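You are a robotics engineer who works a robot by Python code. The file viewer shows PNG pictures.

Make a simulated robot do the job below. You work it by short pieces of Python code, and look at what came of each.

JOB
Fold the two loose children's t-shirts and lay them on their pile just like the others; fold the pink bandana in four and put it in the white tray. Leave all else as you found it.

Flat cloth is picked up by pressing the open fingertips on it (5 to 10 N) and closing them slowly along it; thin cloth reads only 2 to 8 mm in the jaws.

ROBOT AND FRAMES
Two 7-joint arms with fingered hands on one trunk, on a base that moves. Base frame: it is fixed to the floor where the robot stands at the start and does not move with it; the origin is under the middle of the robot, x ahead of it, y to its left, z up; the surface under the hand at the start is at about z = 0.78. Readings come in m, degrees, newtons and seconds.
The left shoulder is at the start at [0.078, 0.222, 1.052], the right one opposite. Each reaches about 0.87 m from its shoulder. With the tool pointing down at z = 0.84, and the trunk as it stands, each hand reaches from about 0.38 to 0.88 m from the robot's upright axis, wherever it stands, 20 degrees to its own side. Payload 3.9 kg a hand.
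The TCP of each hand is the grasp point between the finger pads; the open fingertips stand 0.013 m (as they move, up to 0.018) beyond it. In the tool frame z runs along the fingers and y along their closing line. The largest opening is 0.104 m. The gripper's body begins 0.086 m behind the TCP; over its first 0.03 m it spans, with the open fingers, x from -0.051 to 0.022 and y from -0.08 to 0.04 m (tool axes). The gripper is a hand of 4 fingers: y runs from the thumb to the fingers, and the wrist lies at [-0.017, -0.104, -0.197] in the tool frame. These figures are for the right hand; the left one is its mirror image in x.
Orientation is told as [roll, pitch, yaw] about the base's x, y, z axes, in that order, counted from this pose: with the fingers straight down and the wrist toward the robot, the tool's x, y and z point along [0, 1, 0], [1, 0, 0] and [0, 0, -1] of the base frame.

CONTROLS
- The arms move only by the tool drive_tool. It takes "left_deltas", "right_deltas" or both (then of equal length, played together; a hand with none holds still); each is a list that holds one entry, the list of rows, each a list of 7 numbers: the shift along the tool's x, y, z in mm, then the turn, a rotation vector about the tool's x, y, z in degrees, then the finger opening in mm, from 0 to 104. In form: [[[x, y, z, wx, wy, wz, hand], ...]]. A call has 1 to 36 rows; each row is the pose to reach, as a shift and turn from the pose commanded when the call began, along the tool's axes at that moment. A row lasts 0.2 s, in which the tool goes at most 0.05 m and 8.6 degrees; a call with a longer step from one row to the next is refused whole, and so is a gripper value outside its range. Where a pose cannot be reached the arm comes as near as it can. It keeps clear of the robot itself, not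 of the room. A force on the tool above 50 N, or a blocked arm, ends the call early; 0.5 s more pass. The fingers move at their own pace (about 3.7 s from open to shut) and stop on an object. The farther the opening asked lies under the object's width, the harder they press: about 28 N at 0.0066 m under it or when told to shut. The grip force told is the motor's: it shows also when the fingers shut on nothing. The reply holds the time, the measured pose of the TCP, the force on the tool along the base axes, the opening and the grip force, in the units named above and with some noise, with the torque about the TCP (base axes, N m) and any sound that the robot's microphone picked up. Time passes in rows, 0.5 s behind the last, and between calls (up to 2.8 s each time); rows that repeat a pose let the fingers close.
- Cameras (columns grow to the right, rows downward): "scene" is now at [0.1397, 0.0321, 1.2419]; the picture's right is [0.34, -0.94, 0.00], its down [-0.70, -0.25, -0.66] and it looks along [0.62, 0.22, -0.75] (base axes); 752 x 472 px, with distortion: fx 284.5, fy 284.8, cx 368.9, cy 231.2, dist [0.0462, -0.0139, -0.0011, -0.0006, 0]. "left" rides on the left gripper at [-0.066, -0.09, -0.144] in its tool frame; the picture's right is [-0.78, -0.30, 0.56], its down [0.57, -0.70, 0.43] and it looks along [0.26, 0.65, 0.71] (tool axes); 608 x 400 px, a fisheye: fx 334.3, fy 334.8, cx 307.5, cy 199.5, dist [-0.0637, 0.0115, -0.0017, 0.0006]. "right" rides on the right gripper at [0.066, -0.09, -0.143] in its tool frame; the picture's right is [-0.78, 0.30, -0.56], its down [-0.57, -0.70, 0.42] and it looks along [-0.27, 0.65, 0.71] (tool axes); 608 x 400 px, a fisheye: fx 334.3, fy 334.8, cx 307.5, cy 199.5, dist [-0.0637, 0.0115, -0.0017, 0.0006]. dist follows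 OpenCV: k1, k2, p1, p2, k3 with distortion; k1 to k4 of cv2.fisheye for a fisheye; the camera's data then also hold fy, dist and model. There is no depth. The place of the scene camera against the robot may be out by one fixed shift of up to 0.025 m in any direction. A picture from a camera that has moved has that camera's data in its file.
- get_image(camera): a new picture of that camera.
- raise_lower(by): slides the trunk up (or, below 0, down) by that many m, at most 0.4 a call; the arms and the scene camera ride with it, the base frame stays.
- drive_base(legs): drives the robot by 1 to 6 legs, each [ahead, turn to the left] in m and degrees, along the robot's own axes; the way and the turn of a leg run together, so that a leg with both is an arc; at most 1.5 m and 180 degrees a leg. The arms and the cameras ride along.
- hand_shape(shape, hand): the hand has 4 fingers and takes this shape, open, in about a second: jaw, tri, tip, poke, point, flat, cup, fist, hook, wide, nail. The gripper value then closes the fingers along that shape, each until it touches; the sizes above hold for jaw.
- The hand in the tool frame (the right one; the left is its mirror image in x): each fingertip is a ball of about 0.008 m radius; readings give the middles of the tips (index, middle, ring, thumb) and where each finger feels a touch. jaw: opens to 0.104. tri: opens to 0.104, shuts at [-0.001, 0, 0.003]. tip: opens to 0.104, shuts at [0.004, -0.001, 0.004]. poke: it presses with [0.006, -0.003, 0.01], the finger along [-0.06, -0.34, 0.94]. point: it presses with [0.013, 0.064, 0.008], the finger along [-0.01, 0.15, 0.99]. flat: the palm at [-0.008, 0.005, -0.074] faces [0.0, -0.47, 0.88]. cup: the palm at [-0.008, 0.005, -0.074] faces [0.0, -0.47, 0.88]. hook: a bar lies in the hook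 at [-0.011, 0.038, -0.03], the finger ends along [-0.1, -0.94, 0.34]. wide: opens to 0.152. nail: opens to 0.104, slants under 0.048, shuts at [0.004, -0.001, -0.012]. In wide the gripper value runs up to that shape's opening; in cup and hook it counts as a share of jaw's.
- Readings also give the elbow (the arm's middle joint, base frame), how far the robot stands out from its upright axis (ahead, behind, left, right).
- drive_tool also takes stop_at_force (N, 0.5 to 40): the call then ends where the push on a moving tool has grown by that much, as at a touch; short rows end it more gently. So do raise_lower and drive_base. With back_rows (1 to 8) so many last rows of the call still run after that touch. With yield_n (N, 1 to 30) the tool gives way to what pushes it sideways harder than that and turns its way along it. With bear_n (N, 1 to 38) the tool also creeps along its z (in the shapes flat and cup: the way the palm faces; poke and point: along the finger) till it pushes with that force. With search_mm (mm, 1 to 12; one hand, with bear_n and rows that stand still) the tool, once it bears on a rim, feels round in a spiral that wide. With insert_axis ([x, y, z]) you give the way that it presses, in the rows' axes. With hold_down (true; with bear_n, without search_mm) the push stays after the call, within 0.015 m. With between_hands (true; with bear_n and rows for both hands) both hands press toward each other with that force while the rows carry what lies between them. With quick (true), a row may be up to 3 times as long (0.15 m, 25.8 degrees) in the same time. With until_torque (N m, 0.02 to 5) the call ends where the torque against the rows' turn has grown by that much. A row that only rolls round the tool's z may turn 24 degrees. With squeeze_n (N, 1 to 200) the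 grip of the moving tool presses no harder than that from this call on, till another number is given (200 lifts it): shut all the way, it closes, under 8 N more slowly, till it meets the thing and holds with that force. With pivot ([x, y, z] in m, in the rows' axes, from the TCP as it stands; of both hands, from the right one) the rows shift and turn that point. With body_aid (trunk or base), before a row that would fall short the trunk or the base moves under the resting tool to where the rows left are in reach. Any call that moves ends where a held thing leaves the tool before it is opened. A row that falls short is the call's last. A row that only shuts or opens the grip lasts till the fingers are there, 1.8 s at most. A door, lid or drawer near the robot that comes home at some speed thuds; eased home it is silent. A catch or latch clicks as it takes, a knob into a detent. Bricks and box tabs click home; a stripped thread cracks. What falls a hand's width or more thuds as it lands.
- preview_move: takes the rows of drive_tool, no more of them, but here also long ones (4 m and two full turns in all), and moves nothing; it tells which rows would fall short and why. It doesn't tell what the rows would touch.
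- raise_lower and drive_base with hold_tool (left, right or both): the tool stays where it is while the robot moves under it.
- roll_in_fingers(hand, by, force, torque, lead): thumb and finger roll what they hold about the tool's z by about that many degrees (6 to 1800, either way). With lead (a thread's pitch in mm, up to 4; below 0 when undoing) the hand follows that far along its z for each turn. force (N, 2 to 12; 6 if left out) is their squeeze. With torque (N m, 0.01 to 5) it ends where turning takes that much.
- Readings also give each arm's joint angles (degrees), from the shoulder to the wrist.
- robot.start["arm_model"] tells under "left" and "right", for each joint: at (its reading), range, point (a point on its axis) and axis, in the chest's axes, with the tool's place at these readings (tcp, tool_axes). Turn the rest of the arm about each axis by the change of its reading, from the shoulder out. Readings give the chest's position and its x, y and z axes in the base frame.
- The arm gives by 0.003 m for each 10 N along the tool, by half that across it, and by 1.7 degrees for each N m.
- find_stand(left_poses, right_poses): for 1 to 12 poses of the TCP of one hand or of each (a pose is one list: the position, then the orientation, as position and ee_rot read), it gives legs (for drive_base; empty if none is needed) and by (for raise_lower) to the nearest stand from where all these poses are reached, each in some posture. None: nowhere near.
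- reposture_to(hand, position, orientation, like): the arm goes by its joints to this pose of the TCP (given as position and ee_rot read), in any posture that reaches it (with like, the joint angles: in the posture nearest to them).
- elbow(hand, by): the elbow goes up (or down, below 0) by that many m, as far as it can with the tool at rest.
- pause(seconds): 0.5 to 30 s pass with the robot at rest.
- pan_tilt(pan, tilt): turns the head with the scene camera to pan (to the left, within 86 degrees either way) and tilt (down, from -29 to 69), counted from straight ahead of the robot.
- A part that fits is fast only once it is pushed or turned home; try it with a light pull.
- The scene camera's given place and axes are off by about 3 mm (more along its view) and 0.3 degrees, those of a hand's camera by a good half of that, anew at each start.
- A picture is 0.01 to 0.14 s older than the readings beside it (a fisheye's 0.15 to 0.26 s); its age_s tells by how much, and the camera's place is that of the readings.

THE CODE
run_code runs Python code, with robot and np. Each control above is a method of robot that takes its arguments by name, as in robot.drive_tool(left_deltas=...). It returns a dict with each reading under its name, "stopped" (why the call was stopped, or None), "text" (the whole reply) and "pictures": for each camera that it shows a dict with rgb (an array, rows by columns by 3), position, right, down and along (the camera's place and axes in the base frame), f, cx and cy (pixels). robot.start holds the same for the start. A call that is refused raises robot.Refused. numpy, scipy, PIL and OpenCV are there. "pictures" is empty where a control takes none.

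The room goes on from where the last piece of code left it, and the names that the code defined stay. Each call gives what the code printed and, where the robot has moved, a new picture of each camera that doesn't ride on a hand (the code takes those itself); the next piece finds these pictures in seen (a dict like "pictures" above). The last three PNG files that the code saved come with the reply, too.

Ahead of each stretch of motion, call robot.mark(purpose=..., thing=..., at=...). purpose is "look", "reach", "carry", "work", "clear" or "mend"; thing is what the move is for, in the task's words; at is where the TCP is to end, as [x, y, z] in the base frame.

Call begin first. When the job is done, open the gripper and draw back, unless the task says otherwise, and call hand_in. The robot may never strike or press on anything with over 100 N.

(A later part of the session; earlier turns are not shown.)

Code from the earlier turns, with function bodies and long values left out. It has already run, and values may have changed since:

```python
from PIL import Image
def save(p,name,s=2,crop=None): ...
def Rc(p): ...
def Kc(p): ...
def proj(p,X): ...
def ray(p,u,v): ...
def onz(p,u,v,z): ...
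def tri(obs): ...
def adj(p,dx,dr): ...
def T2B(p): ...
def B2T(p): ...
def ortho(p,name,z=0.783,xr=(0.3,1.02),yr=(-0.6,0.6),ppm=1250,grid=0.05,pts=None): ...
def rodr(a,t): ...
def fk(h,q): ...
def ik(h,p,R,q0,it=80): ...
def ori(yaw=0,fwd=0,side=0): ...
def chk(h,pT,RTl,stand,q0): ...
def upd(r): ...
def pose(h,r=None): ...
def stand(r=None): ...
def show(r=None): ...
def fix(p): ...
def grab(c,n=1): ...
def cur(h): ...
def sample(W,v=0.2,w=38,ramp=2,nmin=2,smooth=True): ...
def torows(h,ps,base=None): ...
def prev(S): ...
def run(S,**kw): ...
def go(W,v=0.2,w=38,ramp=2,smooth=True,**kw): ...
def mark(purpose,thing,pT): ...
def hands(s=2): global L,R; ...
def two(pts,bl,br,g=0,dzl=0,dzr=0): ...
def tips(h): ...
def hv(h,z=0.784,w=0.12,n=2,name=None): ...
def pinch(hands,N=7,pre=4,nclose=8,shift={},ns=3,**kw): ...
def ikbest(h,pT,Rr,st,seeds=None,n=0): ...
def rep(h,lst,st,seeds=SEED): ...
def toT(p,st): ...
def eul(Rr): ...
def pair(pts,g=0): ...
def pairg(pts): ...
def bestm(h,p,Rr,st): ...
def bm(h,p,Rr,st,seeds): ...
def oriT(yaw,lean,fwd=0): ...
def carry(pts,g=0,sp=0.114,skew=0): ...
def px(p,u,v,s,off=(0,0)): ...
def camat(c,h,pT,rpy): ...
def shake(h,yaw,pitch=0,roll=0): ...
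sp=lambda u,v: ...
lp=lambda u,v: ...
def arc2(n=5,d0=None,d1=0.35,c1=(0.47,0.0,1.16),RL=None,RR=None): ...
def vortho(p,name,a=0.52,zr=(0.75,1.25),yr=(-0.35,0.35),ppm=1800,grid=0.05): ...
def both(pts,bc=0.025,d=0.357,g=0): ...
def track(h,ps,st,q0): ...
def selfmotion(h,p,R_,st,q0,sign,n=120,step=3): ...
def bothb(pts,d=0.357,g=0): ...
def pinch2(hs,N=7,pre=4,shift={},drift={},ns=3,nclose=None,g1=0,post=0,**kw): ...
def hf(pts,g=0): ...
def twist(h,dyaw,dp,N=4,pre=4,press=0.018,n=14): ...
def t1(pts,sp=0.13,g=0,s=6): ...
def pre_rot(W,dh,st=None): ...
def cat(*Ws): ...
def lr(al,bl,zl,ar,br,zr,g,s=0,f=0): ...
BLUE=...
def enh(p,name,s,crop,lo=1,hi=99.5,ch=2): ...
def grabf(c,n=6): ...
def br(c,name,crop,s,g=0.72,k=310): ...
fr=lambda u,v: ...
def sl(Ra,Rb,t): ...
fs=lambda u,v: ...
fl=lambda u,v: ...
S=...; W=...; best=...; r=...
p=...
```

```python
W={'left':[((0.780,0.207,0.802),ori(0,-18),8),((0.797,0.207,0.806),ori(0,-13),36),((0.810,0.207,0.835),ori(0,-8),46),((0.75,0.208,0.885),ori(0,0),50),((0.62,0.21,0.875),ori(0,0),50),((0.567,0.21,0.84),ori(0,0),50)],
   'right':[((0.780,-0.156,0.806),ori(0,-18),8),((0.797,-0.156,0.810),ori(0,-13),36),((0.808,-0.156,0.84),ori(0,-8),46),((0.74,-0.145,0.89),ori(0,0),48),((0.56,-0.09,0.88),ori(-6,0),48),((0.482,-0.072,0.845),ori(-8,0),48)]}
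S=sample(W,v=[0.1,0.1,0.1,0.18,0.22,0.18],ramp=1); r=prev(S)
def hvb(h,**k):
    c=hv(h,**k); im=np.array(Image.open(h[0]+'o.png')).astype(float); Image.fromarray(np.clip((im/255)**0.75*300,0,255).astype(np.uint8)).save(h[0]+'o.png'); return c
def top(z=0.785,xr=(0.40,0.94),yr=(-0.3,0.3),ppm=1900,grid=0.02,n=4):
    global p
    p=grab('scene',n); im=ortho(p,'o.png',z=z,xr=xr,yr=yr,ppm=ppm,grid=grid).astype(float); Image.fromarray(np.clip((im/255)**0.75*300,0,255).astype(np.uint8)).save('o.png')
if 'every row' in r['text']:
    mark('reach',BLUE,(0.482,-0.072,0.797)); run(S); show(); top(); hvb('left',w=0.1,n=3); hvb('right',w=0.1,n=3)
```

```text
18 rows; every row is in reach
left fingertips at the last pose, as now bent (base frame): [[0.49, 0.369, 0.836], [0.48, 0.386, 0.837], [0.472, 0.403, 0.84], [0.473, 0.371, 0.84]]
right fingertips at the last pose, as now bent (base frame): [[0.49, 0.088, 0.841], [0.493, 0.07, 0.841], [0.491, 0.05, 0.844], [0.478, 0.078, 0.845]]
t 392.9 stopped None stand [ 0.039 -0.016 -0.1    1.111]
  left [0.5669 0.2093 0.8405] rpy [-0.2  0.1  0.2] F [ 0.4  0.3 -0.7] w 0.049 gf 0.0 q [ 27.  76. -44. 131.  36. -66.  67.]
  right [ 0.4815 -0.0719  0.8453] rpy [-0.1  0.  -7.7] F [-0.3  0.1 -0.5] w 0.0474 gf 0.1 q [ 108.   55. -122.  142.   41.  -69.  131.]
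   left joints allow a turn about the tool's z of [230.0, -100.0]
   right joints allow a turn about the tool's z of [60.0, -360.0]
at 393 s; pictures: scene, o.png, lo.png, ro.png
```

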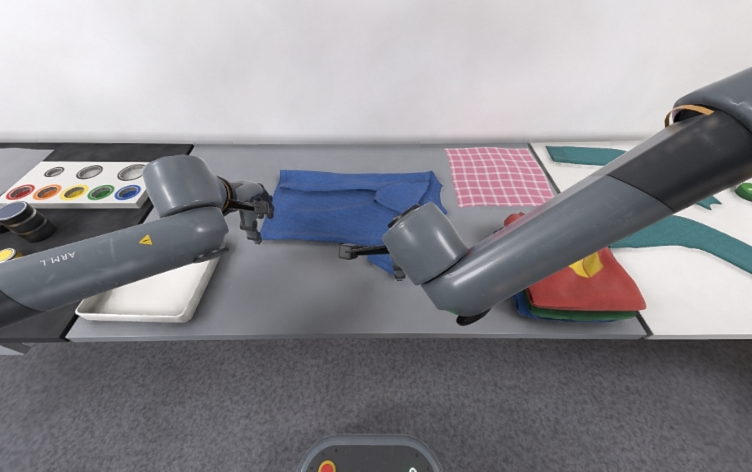

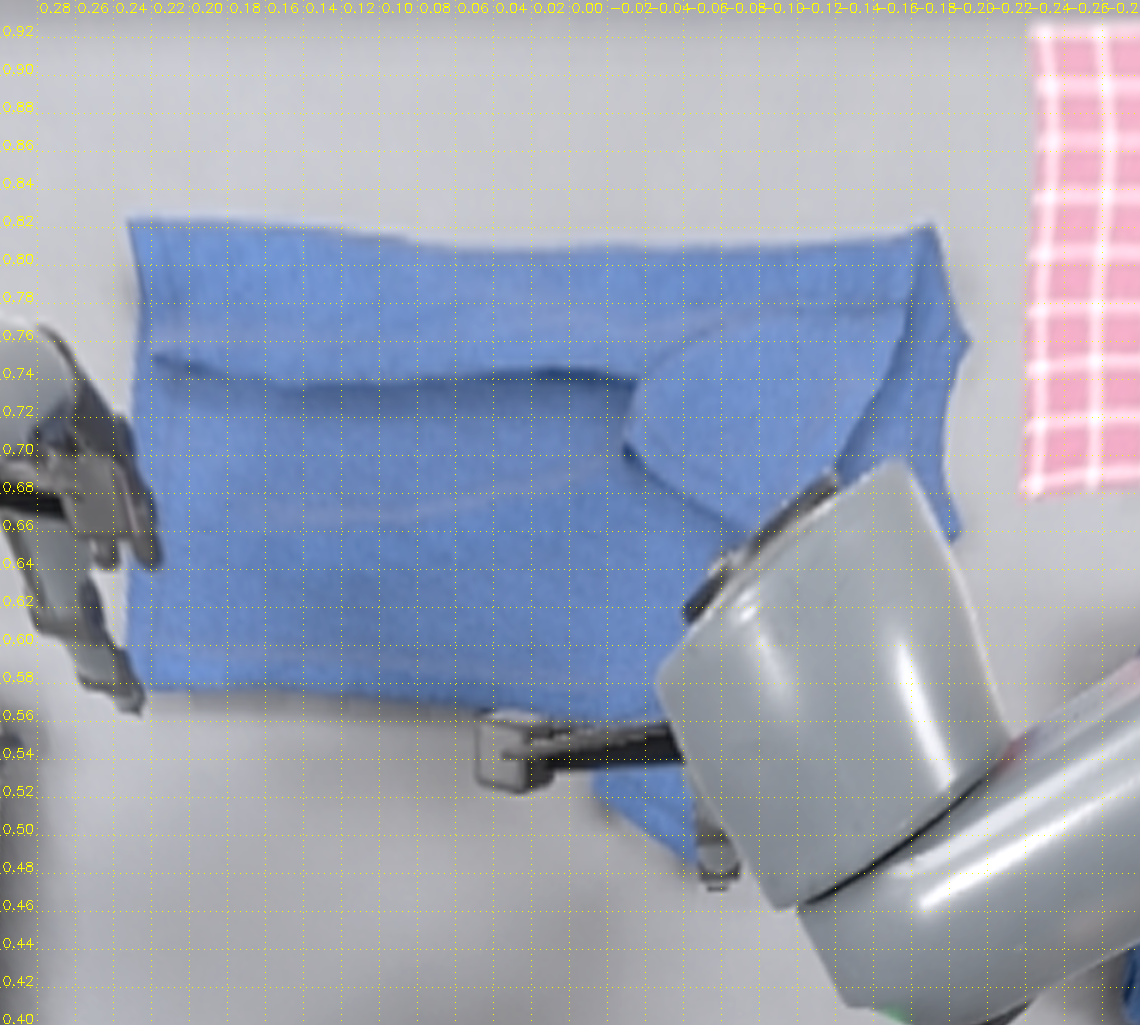

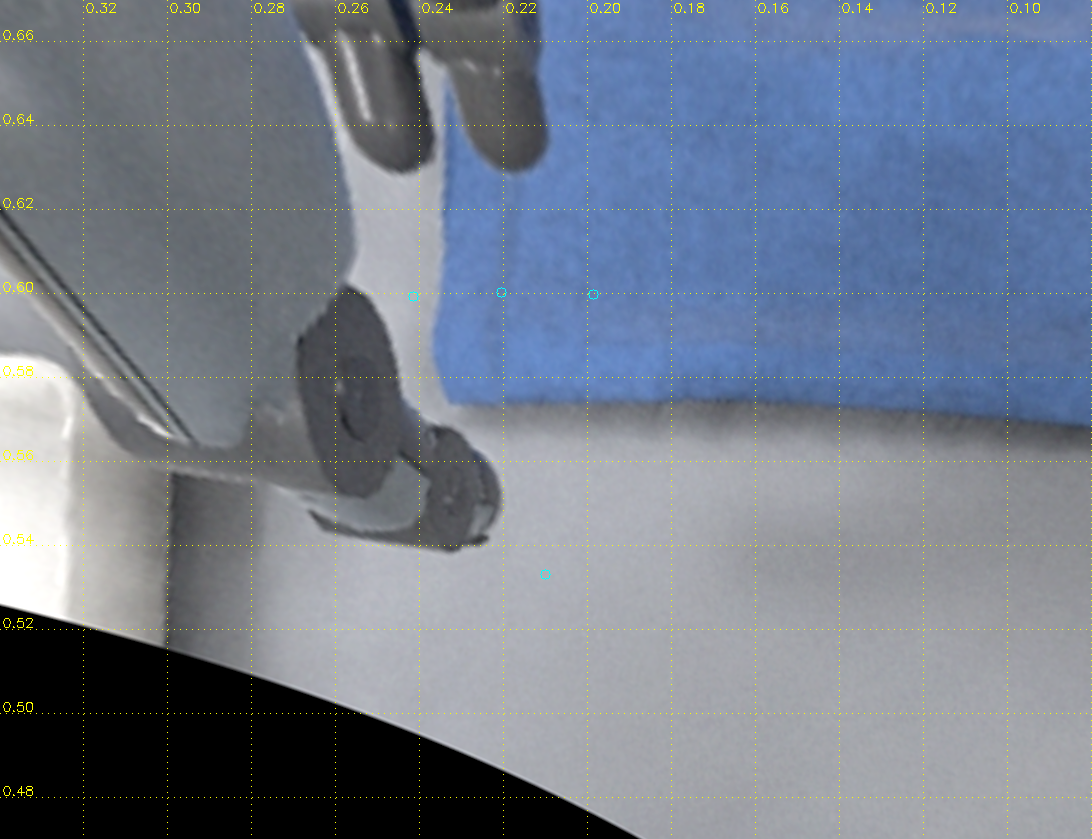

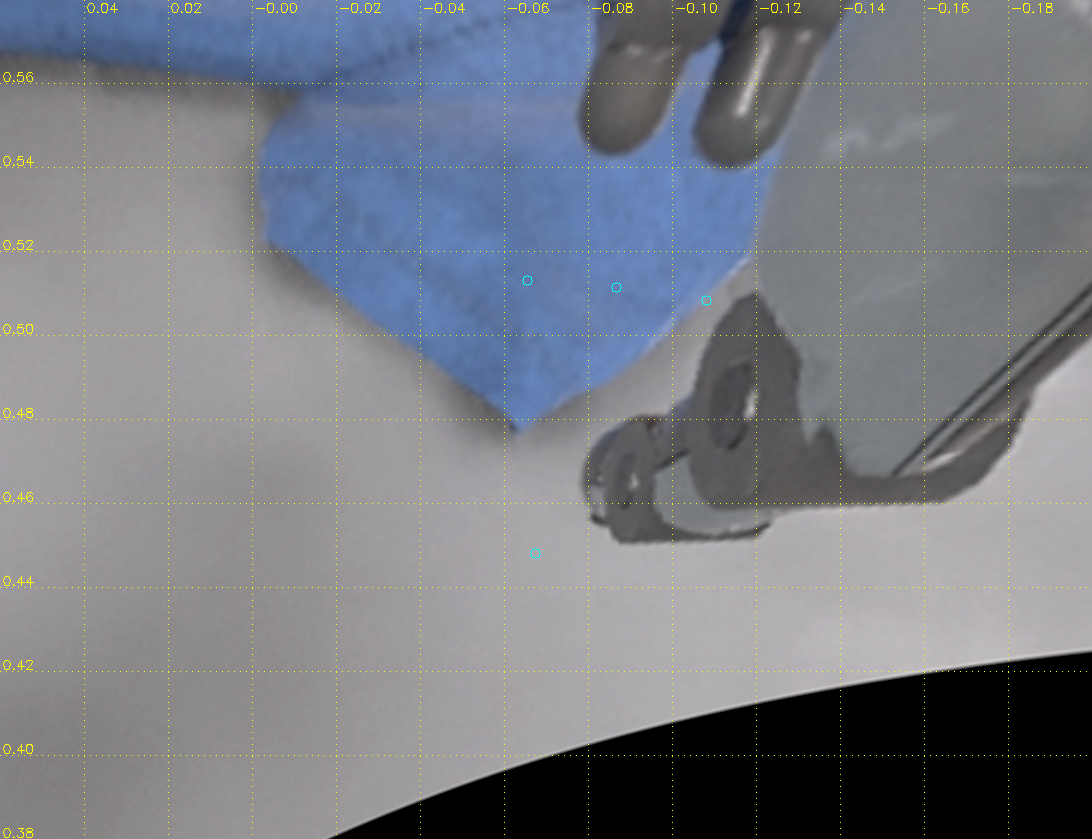

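```python
go({'left':[((0.575,0.211,0.813),ori(0,0),38)],'right':[((0.486,-0.066,0.819),ori(-8,0),38)]},v=0.12,ramp=1)
r=pinch2(['left','right'],N=7,shift={'left':(0,0,-0.019),'right':(0,0,-0.019)},drift={'left':(0.014,0,0),'right':(0.014,-0.002,0)},pre=4,post=2); show()
if r['stopped']:
    upd(robot.drive_tool(**{h+'_deltas':[[[0,0,0,0,0,0,0]]*2] for h in ['left','right']},bear_n=5)); show()
hands(1.5); top()
```

```text
t 397.1 stopped None stand [ 0.037 -0.016 -0.1    1.111]
  left [0.5898 0.2106 0.7915] rpy [ 0.3 -0.4  0.1] F [ 1.  -0.5  6.5] w 0.0 gf 27.6 q [ 27.  69. -49. 122.  29. -63.  66.]
  right [ 0.5005 -0.0686  0.796 ] rpy [-0.1 -0.2 -8.3] F [-0.2 -0.7  7.3] w 0.0 gf 28.0 q [ 100.   49. -123.  133.   36.  -68.  133.]
   left_mean force [1.29, -0.05, 7.46]
   right_mean force [-0.09, 0.19, 7.69]
   right_touch [None, None, None, [0.0029, -0.0149, 0.0142]]
   left joints allow a turn about the tool's z of [220.0, -110.0]
   right joints allow a turn about the tool's z of [70.0, -360.0]
at 398 s; pictures: scene, l.png, r.png, o.png
```

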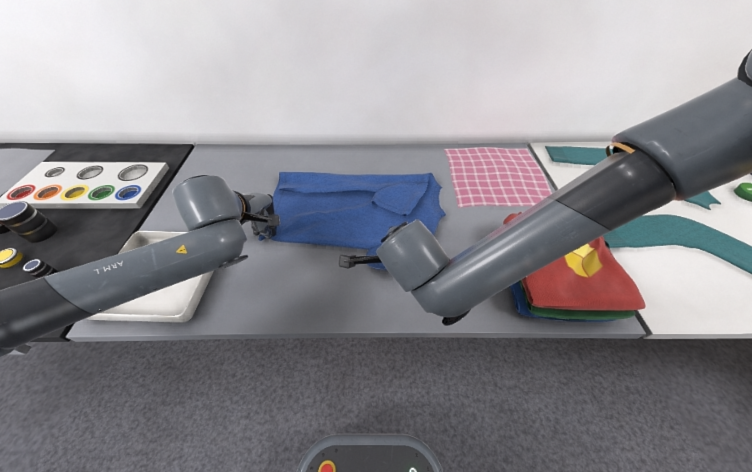

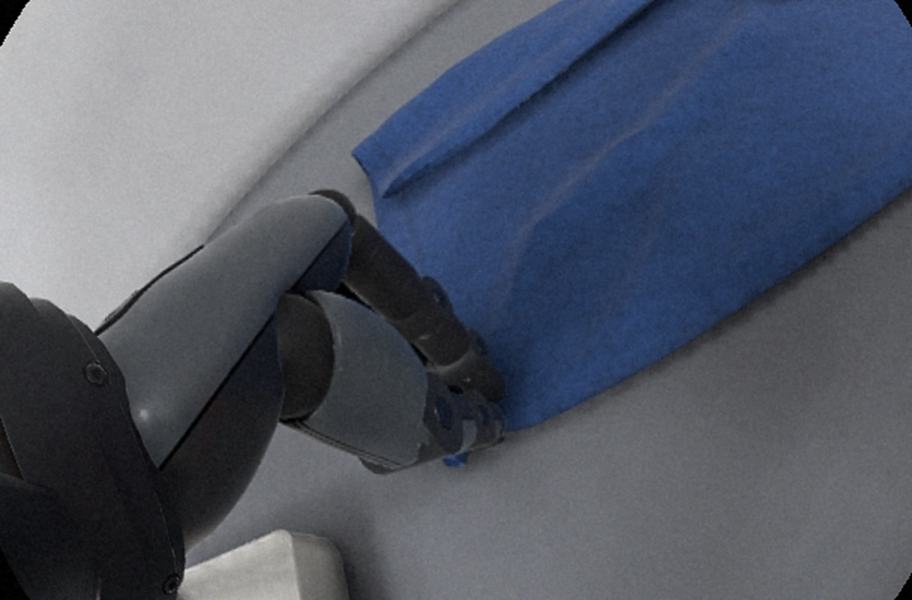

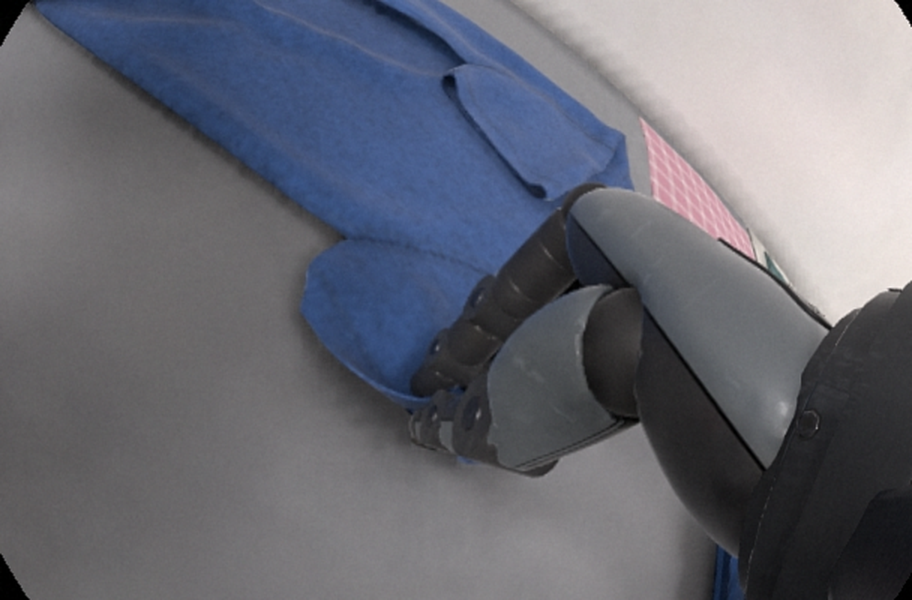

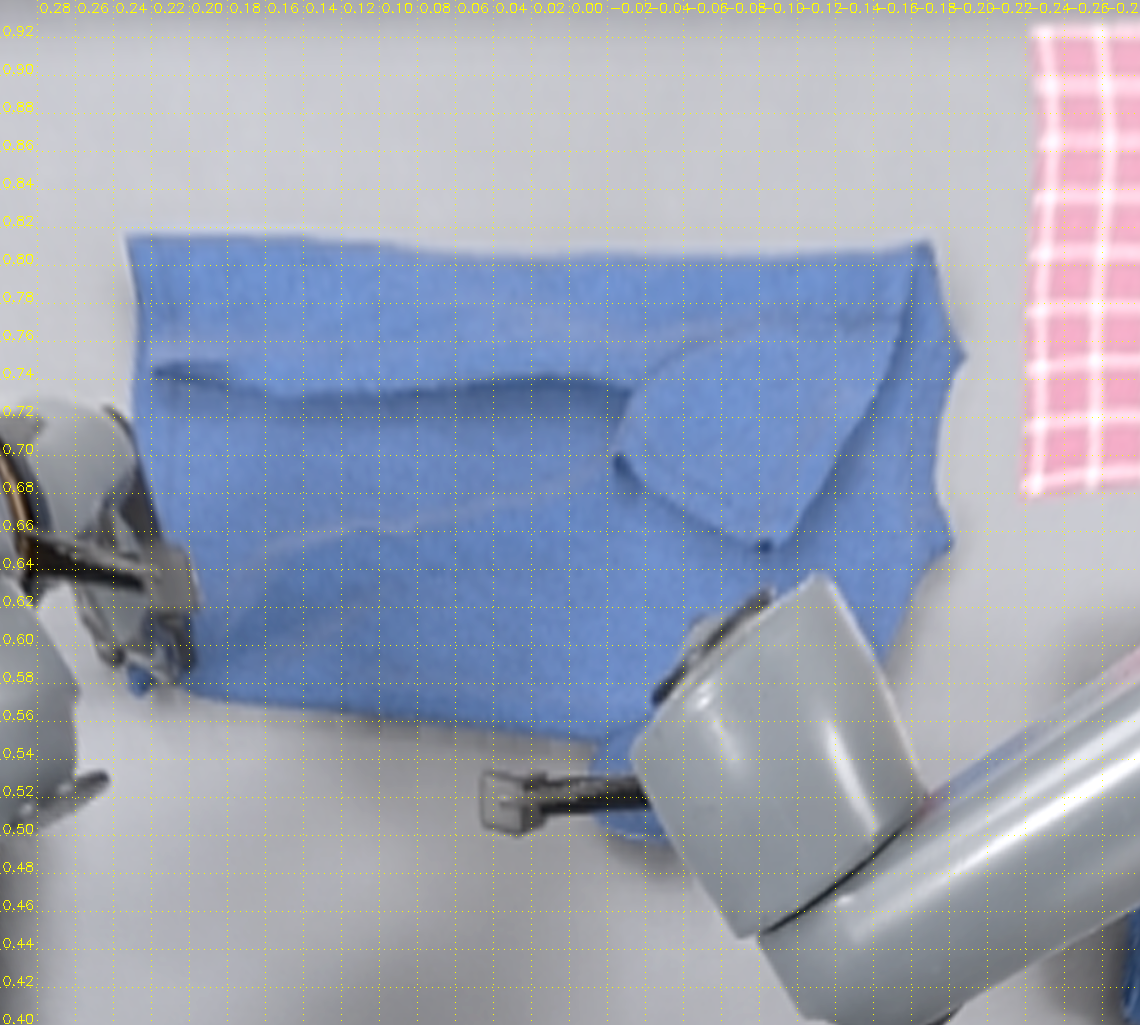

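```python
W={'left':[((0.595,0.211,0.82),ori(0,-3),0)],'right':[((0.52,-0.069,0.855),ori(-6,-3),0)]}
mark('work',BLUE,(0.735,-0.07,0.82)); go(W,v=0.09,ramp=1); show(); hands(1.5)
```

```text
t 399.1 stopped None stand [ 0.039 -0.016 -0.1    1.111]
  left [0.5942 0.2119 0.8149] rpy [-0.1  3.3 -0.2] F [ 0.3  0.1 -0.7] w 0.0 gf 25.5 q [ 31.  70. -47. 122.  39. -66.  62.]
  right [ 0.5195 -0.069   0.8514] rpy [-0.4  3.2 -5.8] F [-0.4 -0.3  0. ] w 0.0 gf 27.6 q [ 109.   55. -120.  134.   49.  -62.  121.]
   left joints allow a turn about the tool's z of [220.0, -110.0]
   right joints allow a turn about the tool's z of [80.0, -70.0]
at 399 s; pictures: scene, l.png, r.png
```

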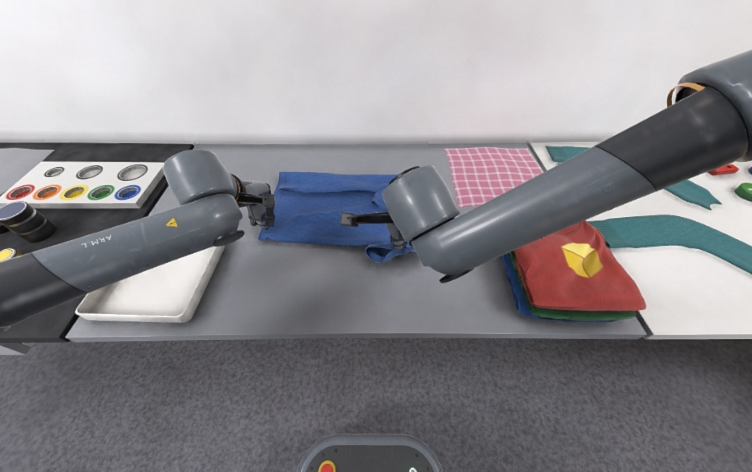

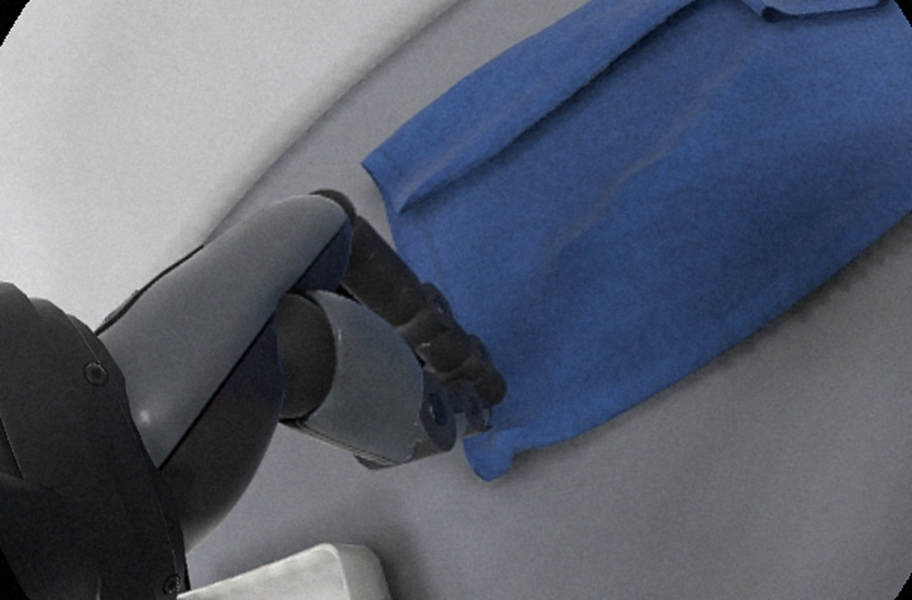

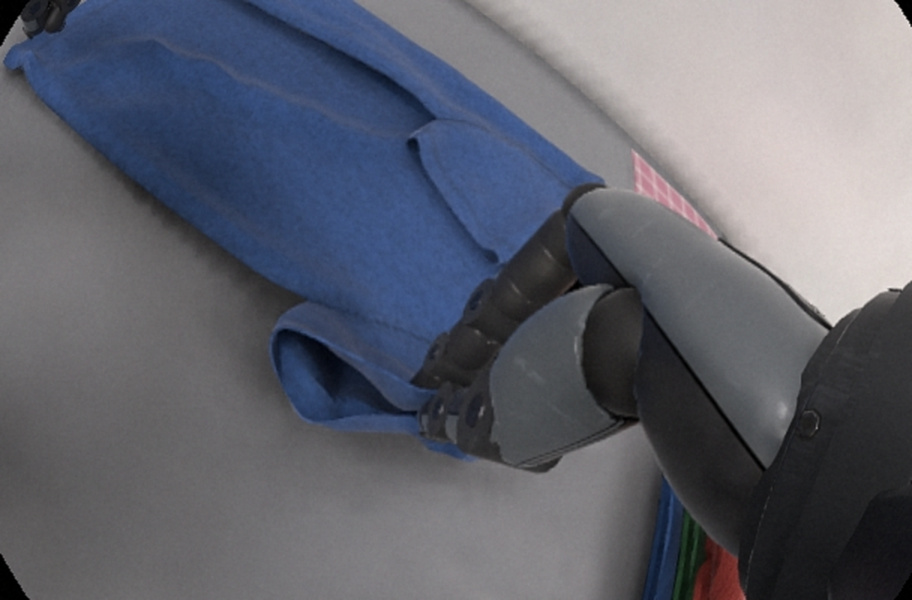

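```python
mark('mend',BLUE,(0.595,0.21,0.791))
go({'left':[((0.584,0.208,0.815),ori(0,3),42)]},v=0.1,ramp=0); show(); hvb('left',w=0.08,n=3);
```

```text
t 401.4 stopped None stand [ 0.039 -0.016 -0.1    1.111]
  left [0.5833 0.208  0.8147] rpy [-0.1 -2.9  0.1] F [ 0.4  0.2 -0.6] w 0.0387 gf 0.0 q [ 25.  71. -46. 126.  28. -63.  68.]
  right [ 0.5197 -0.069   0.8514] rpy [-0.4  3.2 -5.8] F [-0.4 -0.3  0. ] w 0.0 gf 27.6 q [ 108.   55. -120.  134.   49.  -62.  121.]
   left joints allow a turn about the tool's z of [230.0, -100.0]
at 401 s; pictures: scene, lo.png
```

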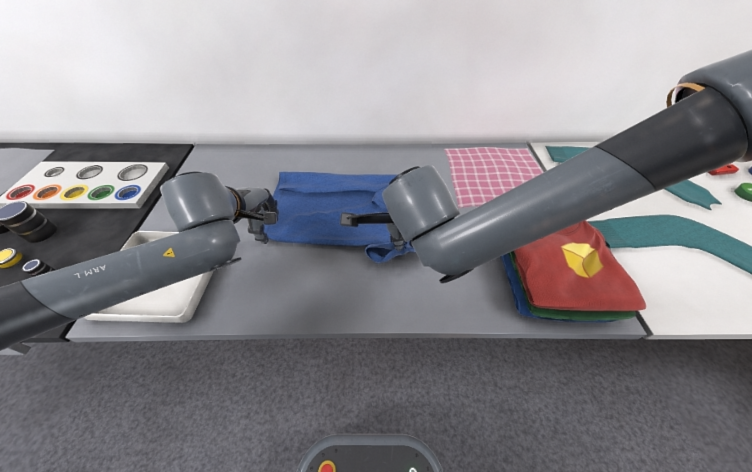

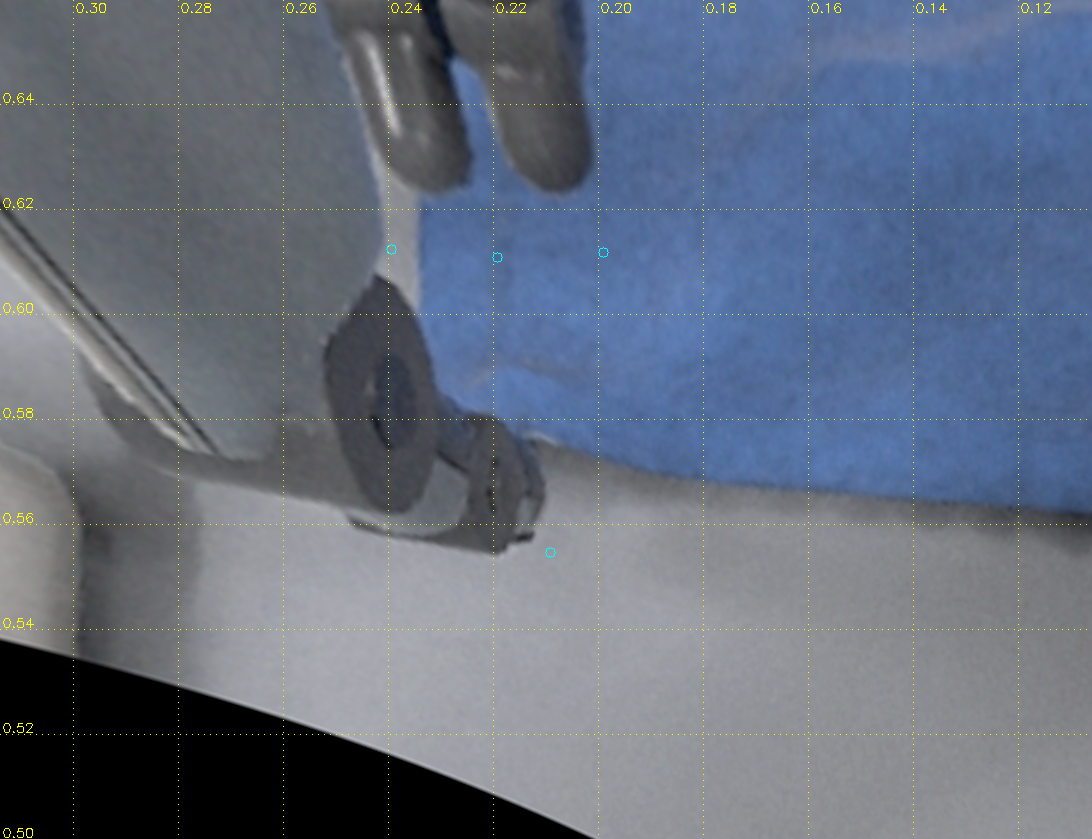

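```python
r=pinch2(['left'],N=8,shift={'left':(0,0,-0.021)},drift={'left':(0.012,0,0)},pre=5,post=2); show()
if r['stopped']:
    upd(robot.drive_tool(left_deltas=[[[0,0,0,0,0,0,0]]*2],bear_n=5)); show()
L=grab('left',2); br(L,'l.png',(150,80,608,400),2.5)
```

```text
t 404.9 stopped None stand [ 0.038 -0.016 -0.1    1.111]
  left [0.5963 0.2067 0.7905] rpy [-0.2 -3.4  0. ] F [-1.9  0.5  8.5] w 0.0067 gf 28.1 q [ 25.  67. -48. 122.  25. -61.  67.]
  right [ 0.5187 -0.0693  0.852 ] rpy [-0.4  3.1 -5.8] F [-0.4  0.7  0. ] w 0.0 gf 28.1 q [ 108.   55. -120.  134.   49.  -62.  121.]
   left_mean force [-2.18, -0.21, 9.15]
   right_mean force [-0.48, 0.26, -0.24]
   left joints allow a turn about the tool's z of [220.0, -70.0]
at 405 s; pictures: scene, l.png
```

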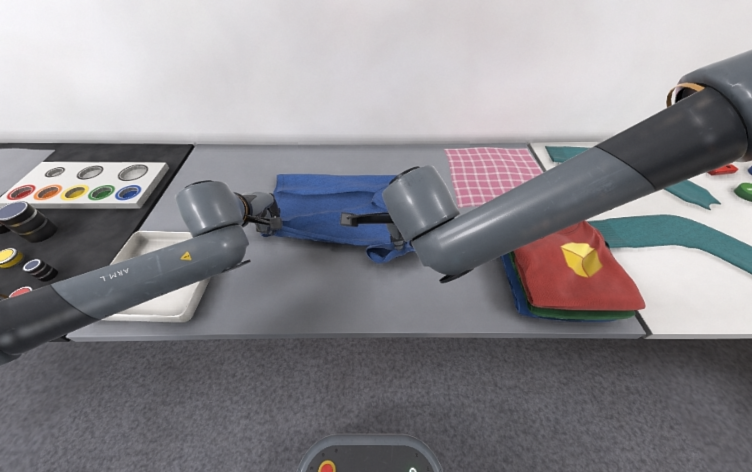

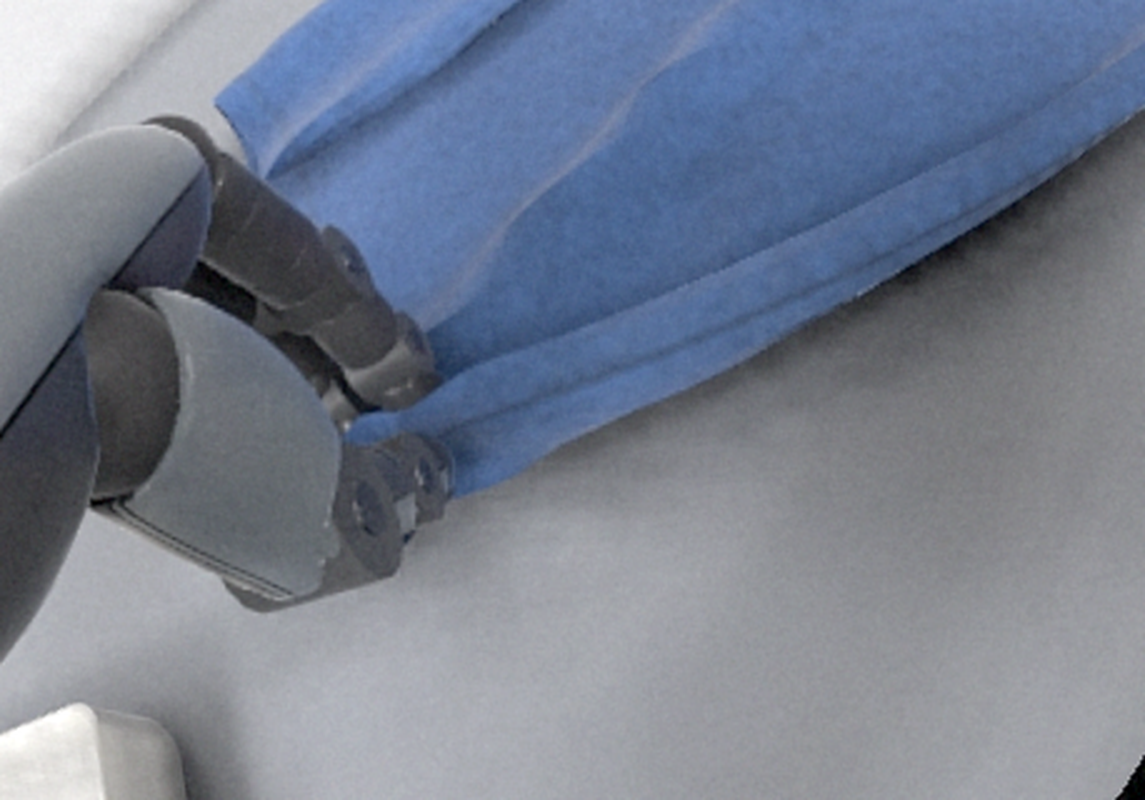

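```python
W={'left':[((0.600,0.207,0.818),ori(0,-3),0),((0.618,0.208,0.828),ori(0,-12),0),((0.640,0.209,0.822),ori(0,-20),0),((0.651,0.209,0.814),ori(0,-25),0)],
   'right':[((0.565,-0.070,0.882),ori(-4,-8),0),((0.63,-0.071,0.897),ori(0,-15),0),((0.70,-0.072,0.862),ori(0,-22),0),((0.733,-0.072,0.824),ori(0,-25),0)]}
S=sample(W,v=0.1,ramp=2); r=prev(S)
if 'every row' in r['text']:
    mark('work',BLUE,W['right'][-1][0]); run(S); show(); top(z=0.79,xr=(0.5,0.9)); hands(1.5)
```

```text
14 rows; every row is in reach
left fingertips at the last pose, as now bent (base frame): [[0.567, 0.395, 0.799], [0.557, 0.412, 0.803], [0.549, 0.429, 0.806], [0.554, 0.397, 0.809]]
right fingertips at the last pose, as now bent (base frame): [[0.719, 0.163, 0.82], [0.728, 0.147, 0.817], [0.729, 0.129, 0.822], [0.715, 0.152, 0.823]]
t 409.9 stopped None stand [ 0.039 -0.016 -0.1    1.111]
  left [0.6518 0.2105 0.8087] rpy [ 0.1 25.6  0. ] F [ 0.3  0.1 -0.2] w 0.0016 gf 28.3 q [ 51.  53. -50.  91.  64. -83.  43.]
  right [ 0.7344 -0.0722  0.8224] rpy [ 0.3 25.   0. ] F [-0.3  1.  -0.4] w 0.0 gf 27.7 q [  92.   25. -102.   54.  103.  -61.   46.]
   left joints allow a turn about the tool's z of [80.0, -100.0]
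   right joints allow a turn about the tool's z of [30.0, -40.0]
at 411 s; pictures: scene, o.png, l.png, r.png
```

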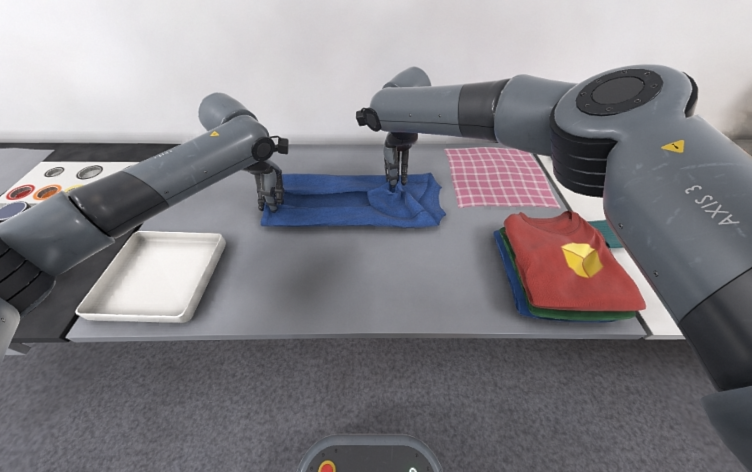

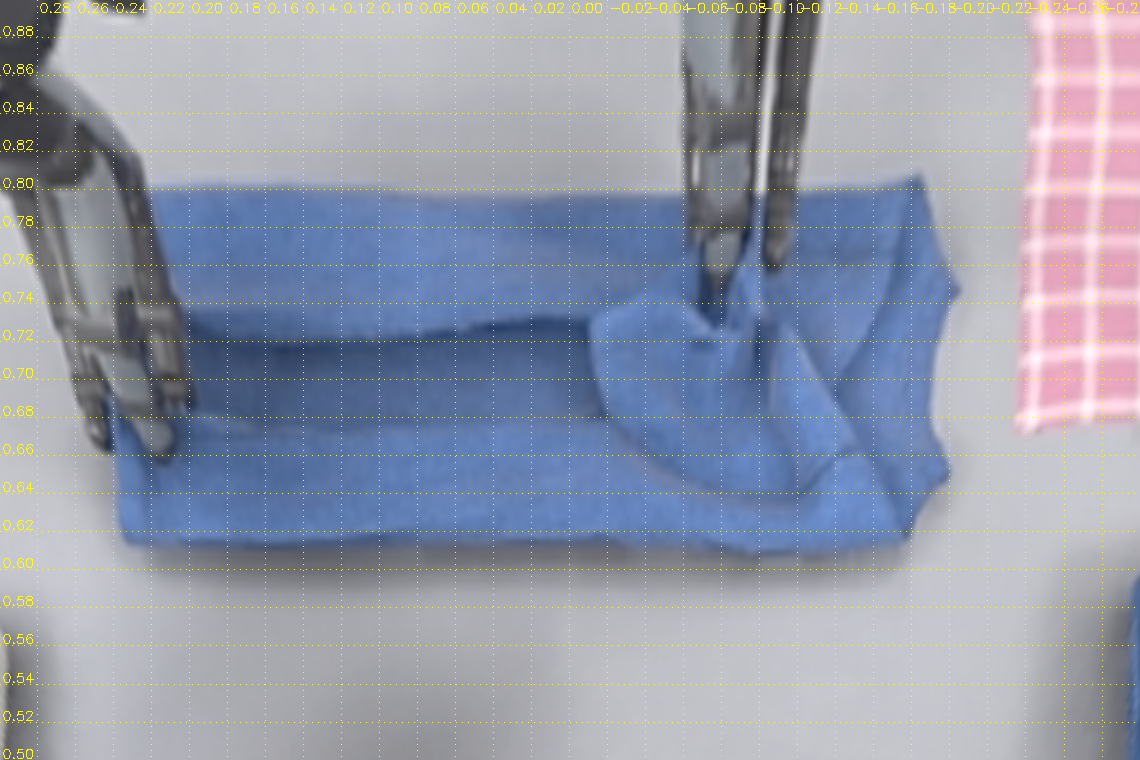

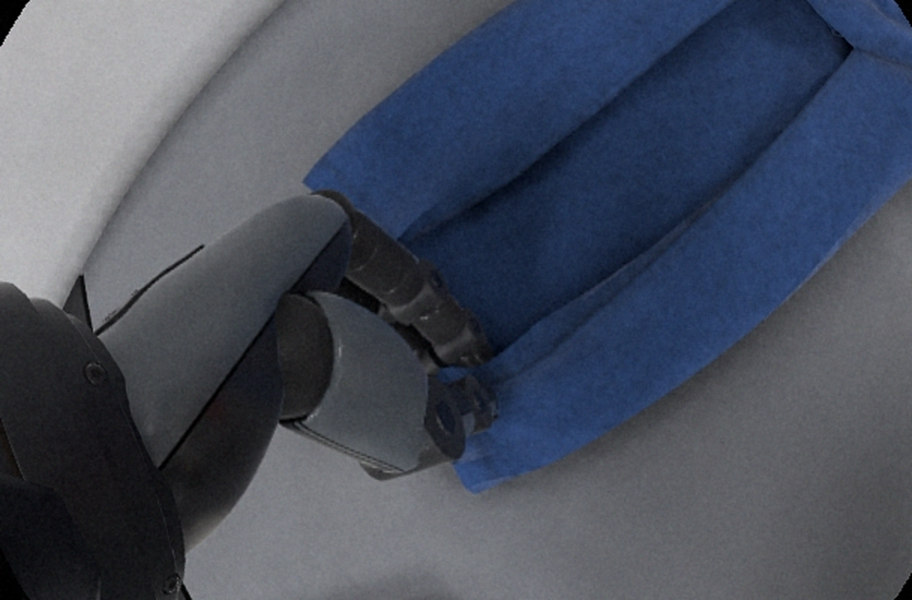

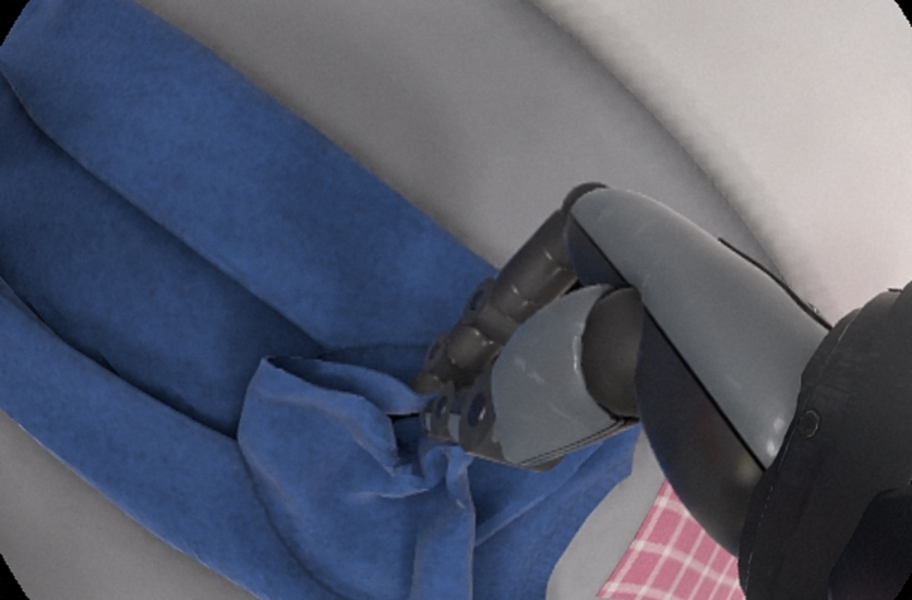

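```python
W={'left':[((0.669,0.210,0.806),ori(0,-22),0),((0.671,0.210,0.804),ori(0,-6),32),((0.71,0.209,0.804),ori(0,0),34),((0.73,0.208,0.83),ori(0,0),36),((0.73,0.205,0.86),ori(-8,0),40)],
   'right':[((0.750,-0.072,0.820),ori(0,-22),0),((0.738,-0.070,0.817),ori(0,-6),44),((0.785,-0.068,0.816),ori(0,0),40),((0.80,-0.068,0.835),ori(0,2),36),((0.79,-0.07,0.87),ori(8,2),40)]}
S=sample(W,v=0.08,ramp=1); r=prev(S)
if 'every row' in r['text']:
    run(S); show(); top(z=0.79,xr=(0.5,0.9)); hands(1.5)
```

```text
17 rows; every row is in reach
left fingertips at the last pose, as now bent (base frame): [[0.645, 0.412, 0.855], [0.636, 0.43, 0.857], [0.628, 0.448, 0.859], [0.63, 0.416, 0.86]]
right fingertips at the last pose, as now bent (base frame): [[0.771, 0.182, 0.867], [0.785, 0.169, 0.866], [0.786, 0.149, 0.87], [0.77, 0.171, 0.867]]
t 417.3 stopped None stand [ 0.039 -0.015 -0.1    1.112]
  left [0.7295 0.2046 0.8598] rpy [ 0.1  0.  -8. ] F [ 0.2  0.5 -0.7] w 0.0397 gf 0.0 q [ 49.  56. -49.  94.  50. -62.  40.]
  right [ 0.7901 -0.0691  0.8712] rpy [-0.4 -2.   8.1] F [-0.1  0.3  0.2] w 0.039 gf 0.1 q [ 100.   36. -115.   75.   75.  -35.   70.]
   left joints allow a turn about the tool's z of [90.0, -120.0]
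   right joints allow a turn about the tool's z of [60.0, -20.0]
at 417 s; pictures: scene, o.png, l.png, r.png
```

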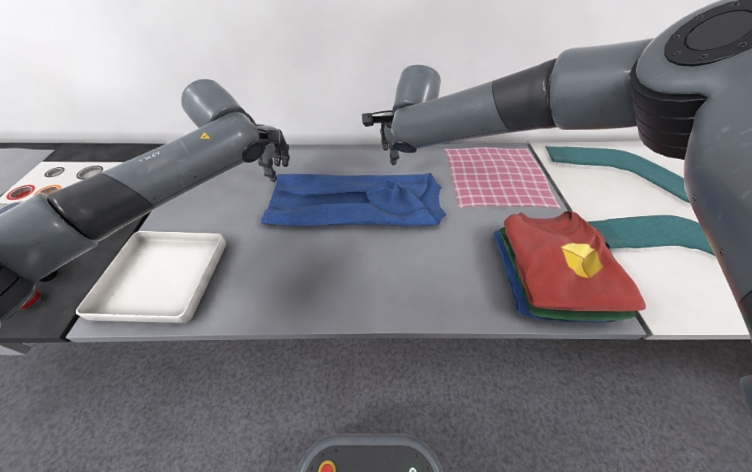

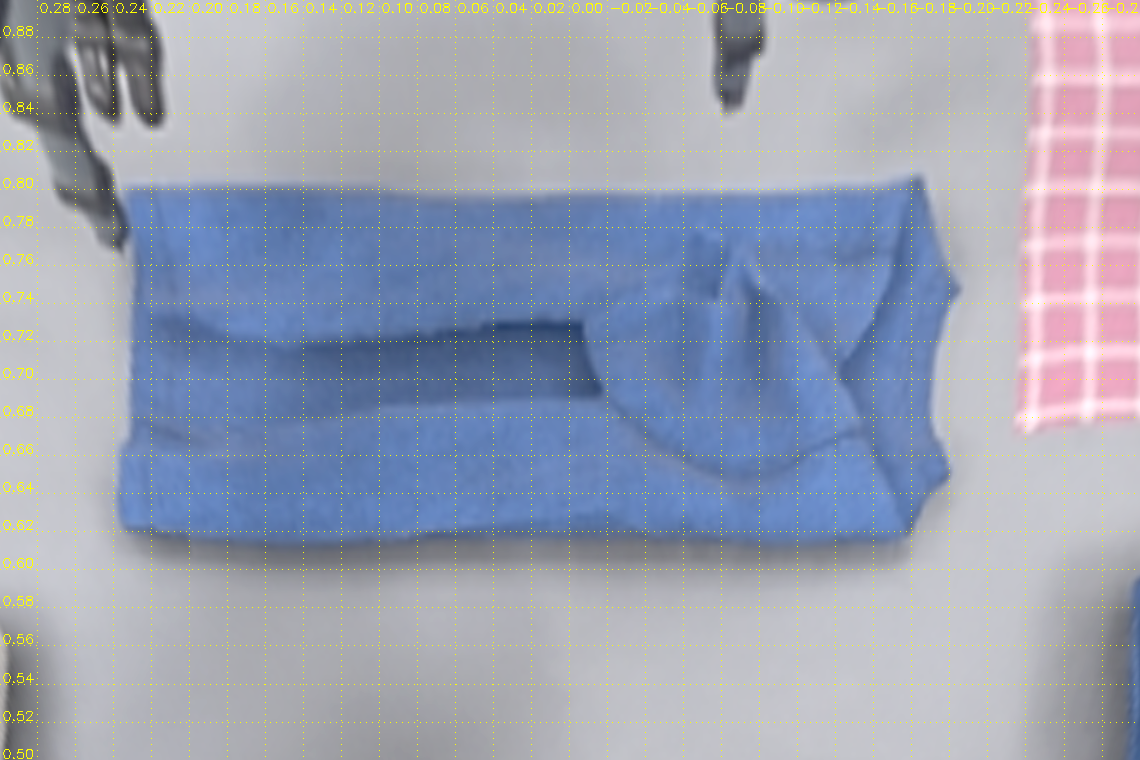

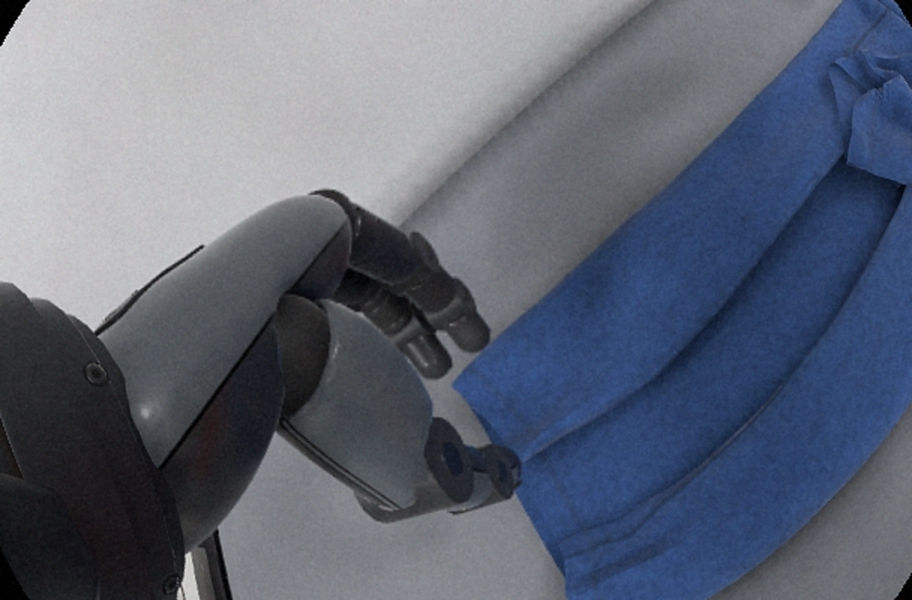

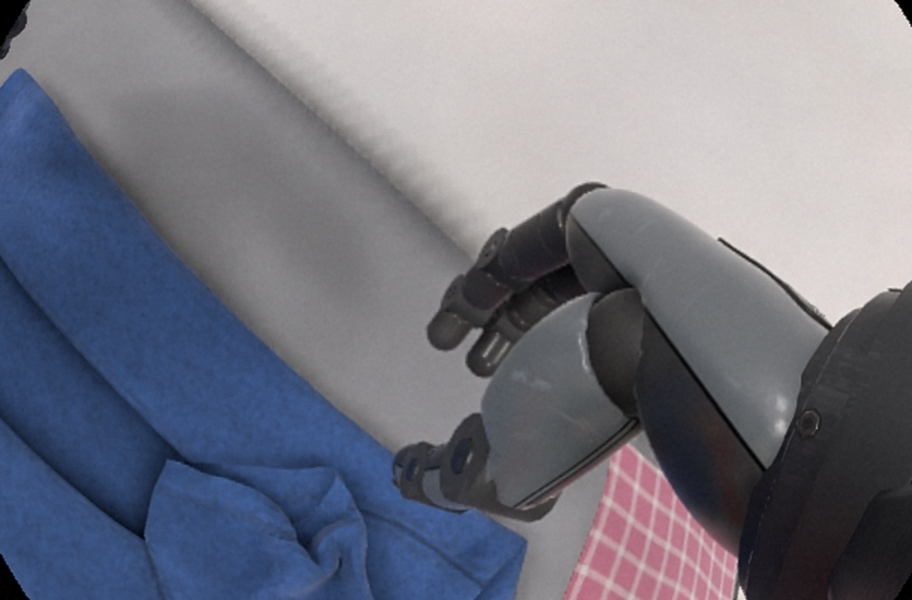

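```python
W={'left':[((0.70,0.06,0.885),ori(-45,0),48),((0.657,-0.176,0.855),ori(-90,2,3),52)],
   'right':[((0.62,-0.13,0.885),ori(55,0),46),((0.513,-0.167,0.86),ori(90,0,4),52)]}
S=sample(W,v=0.2,ramp=2); r=prev(S)
if 'every row' in r['text']:
    mark('reach',BLUE,(0.777,-0.176,0.792)); run(S); upd(robot.drive_base(legs=[[0.12,0]])); upd(robot.raise_lower(by=-0.028)); show()
    hvb('left',z=0.79,w=0.09,n=3); hvb('right',z=0.79,w=0.09,n=3)
```

```text
14 rows; every row is in reach
left fingertips at the last pose, as now bent (base frame): [[0.68, 0.005, 0.849], [0.699, 0.011, 0.849], [0.719, 0.017, 0.853], [0.672, 0.061, 0.853]]
right fingertips at the last pose, as now bent (base frame): [[0.522, 0.021, 0.858], [0.541, 0.028, 0.858], [0.561, 0.034, 0.861], [0.548, -0.029, 0.855]]
t 423.6 stopped None stand [ 0.16  -0.014 -0.2    1.085]
  left [ 0.7781 -0.1733  0.8271] rpy [  2.1   3.1 -89.7] F [-0.3  0.6 -0.5] w 0.0506 gf 0.0 q [ 76.   9. -57.  57.  85. -66. -37.]
  right [ 0.6341 -0.1647  0.8323] rpy [ 0.  -3.8 90. ] F [-0.7  0.3 -0.6] w 0.0506 gf 0.1 q [ 88.  83. -96. 119. 133. -42. -60.]
at 424 s; pictures: scene, lo.png, ro.png
```

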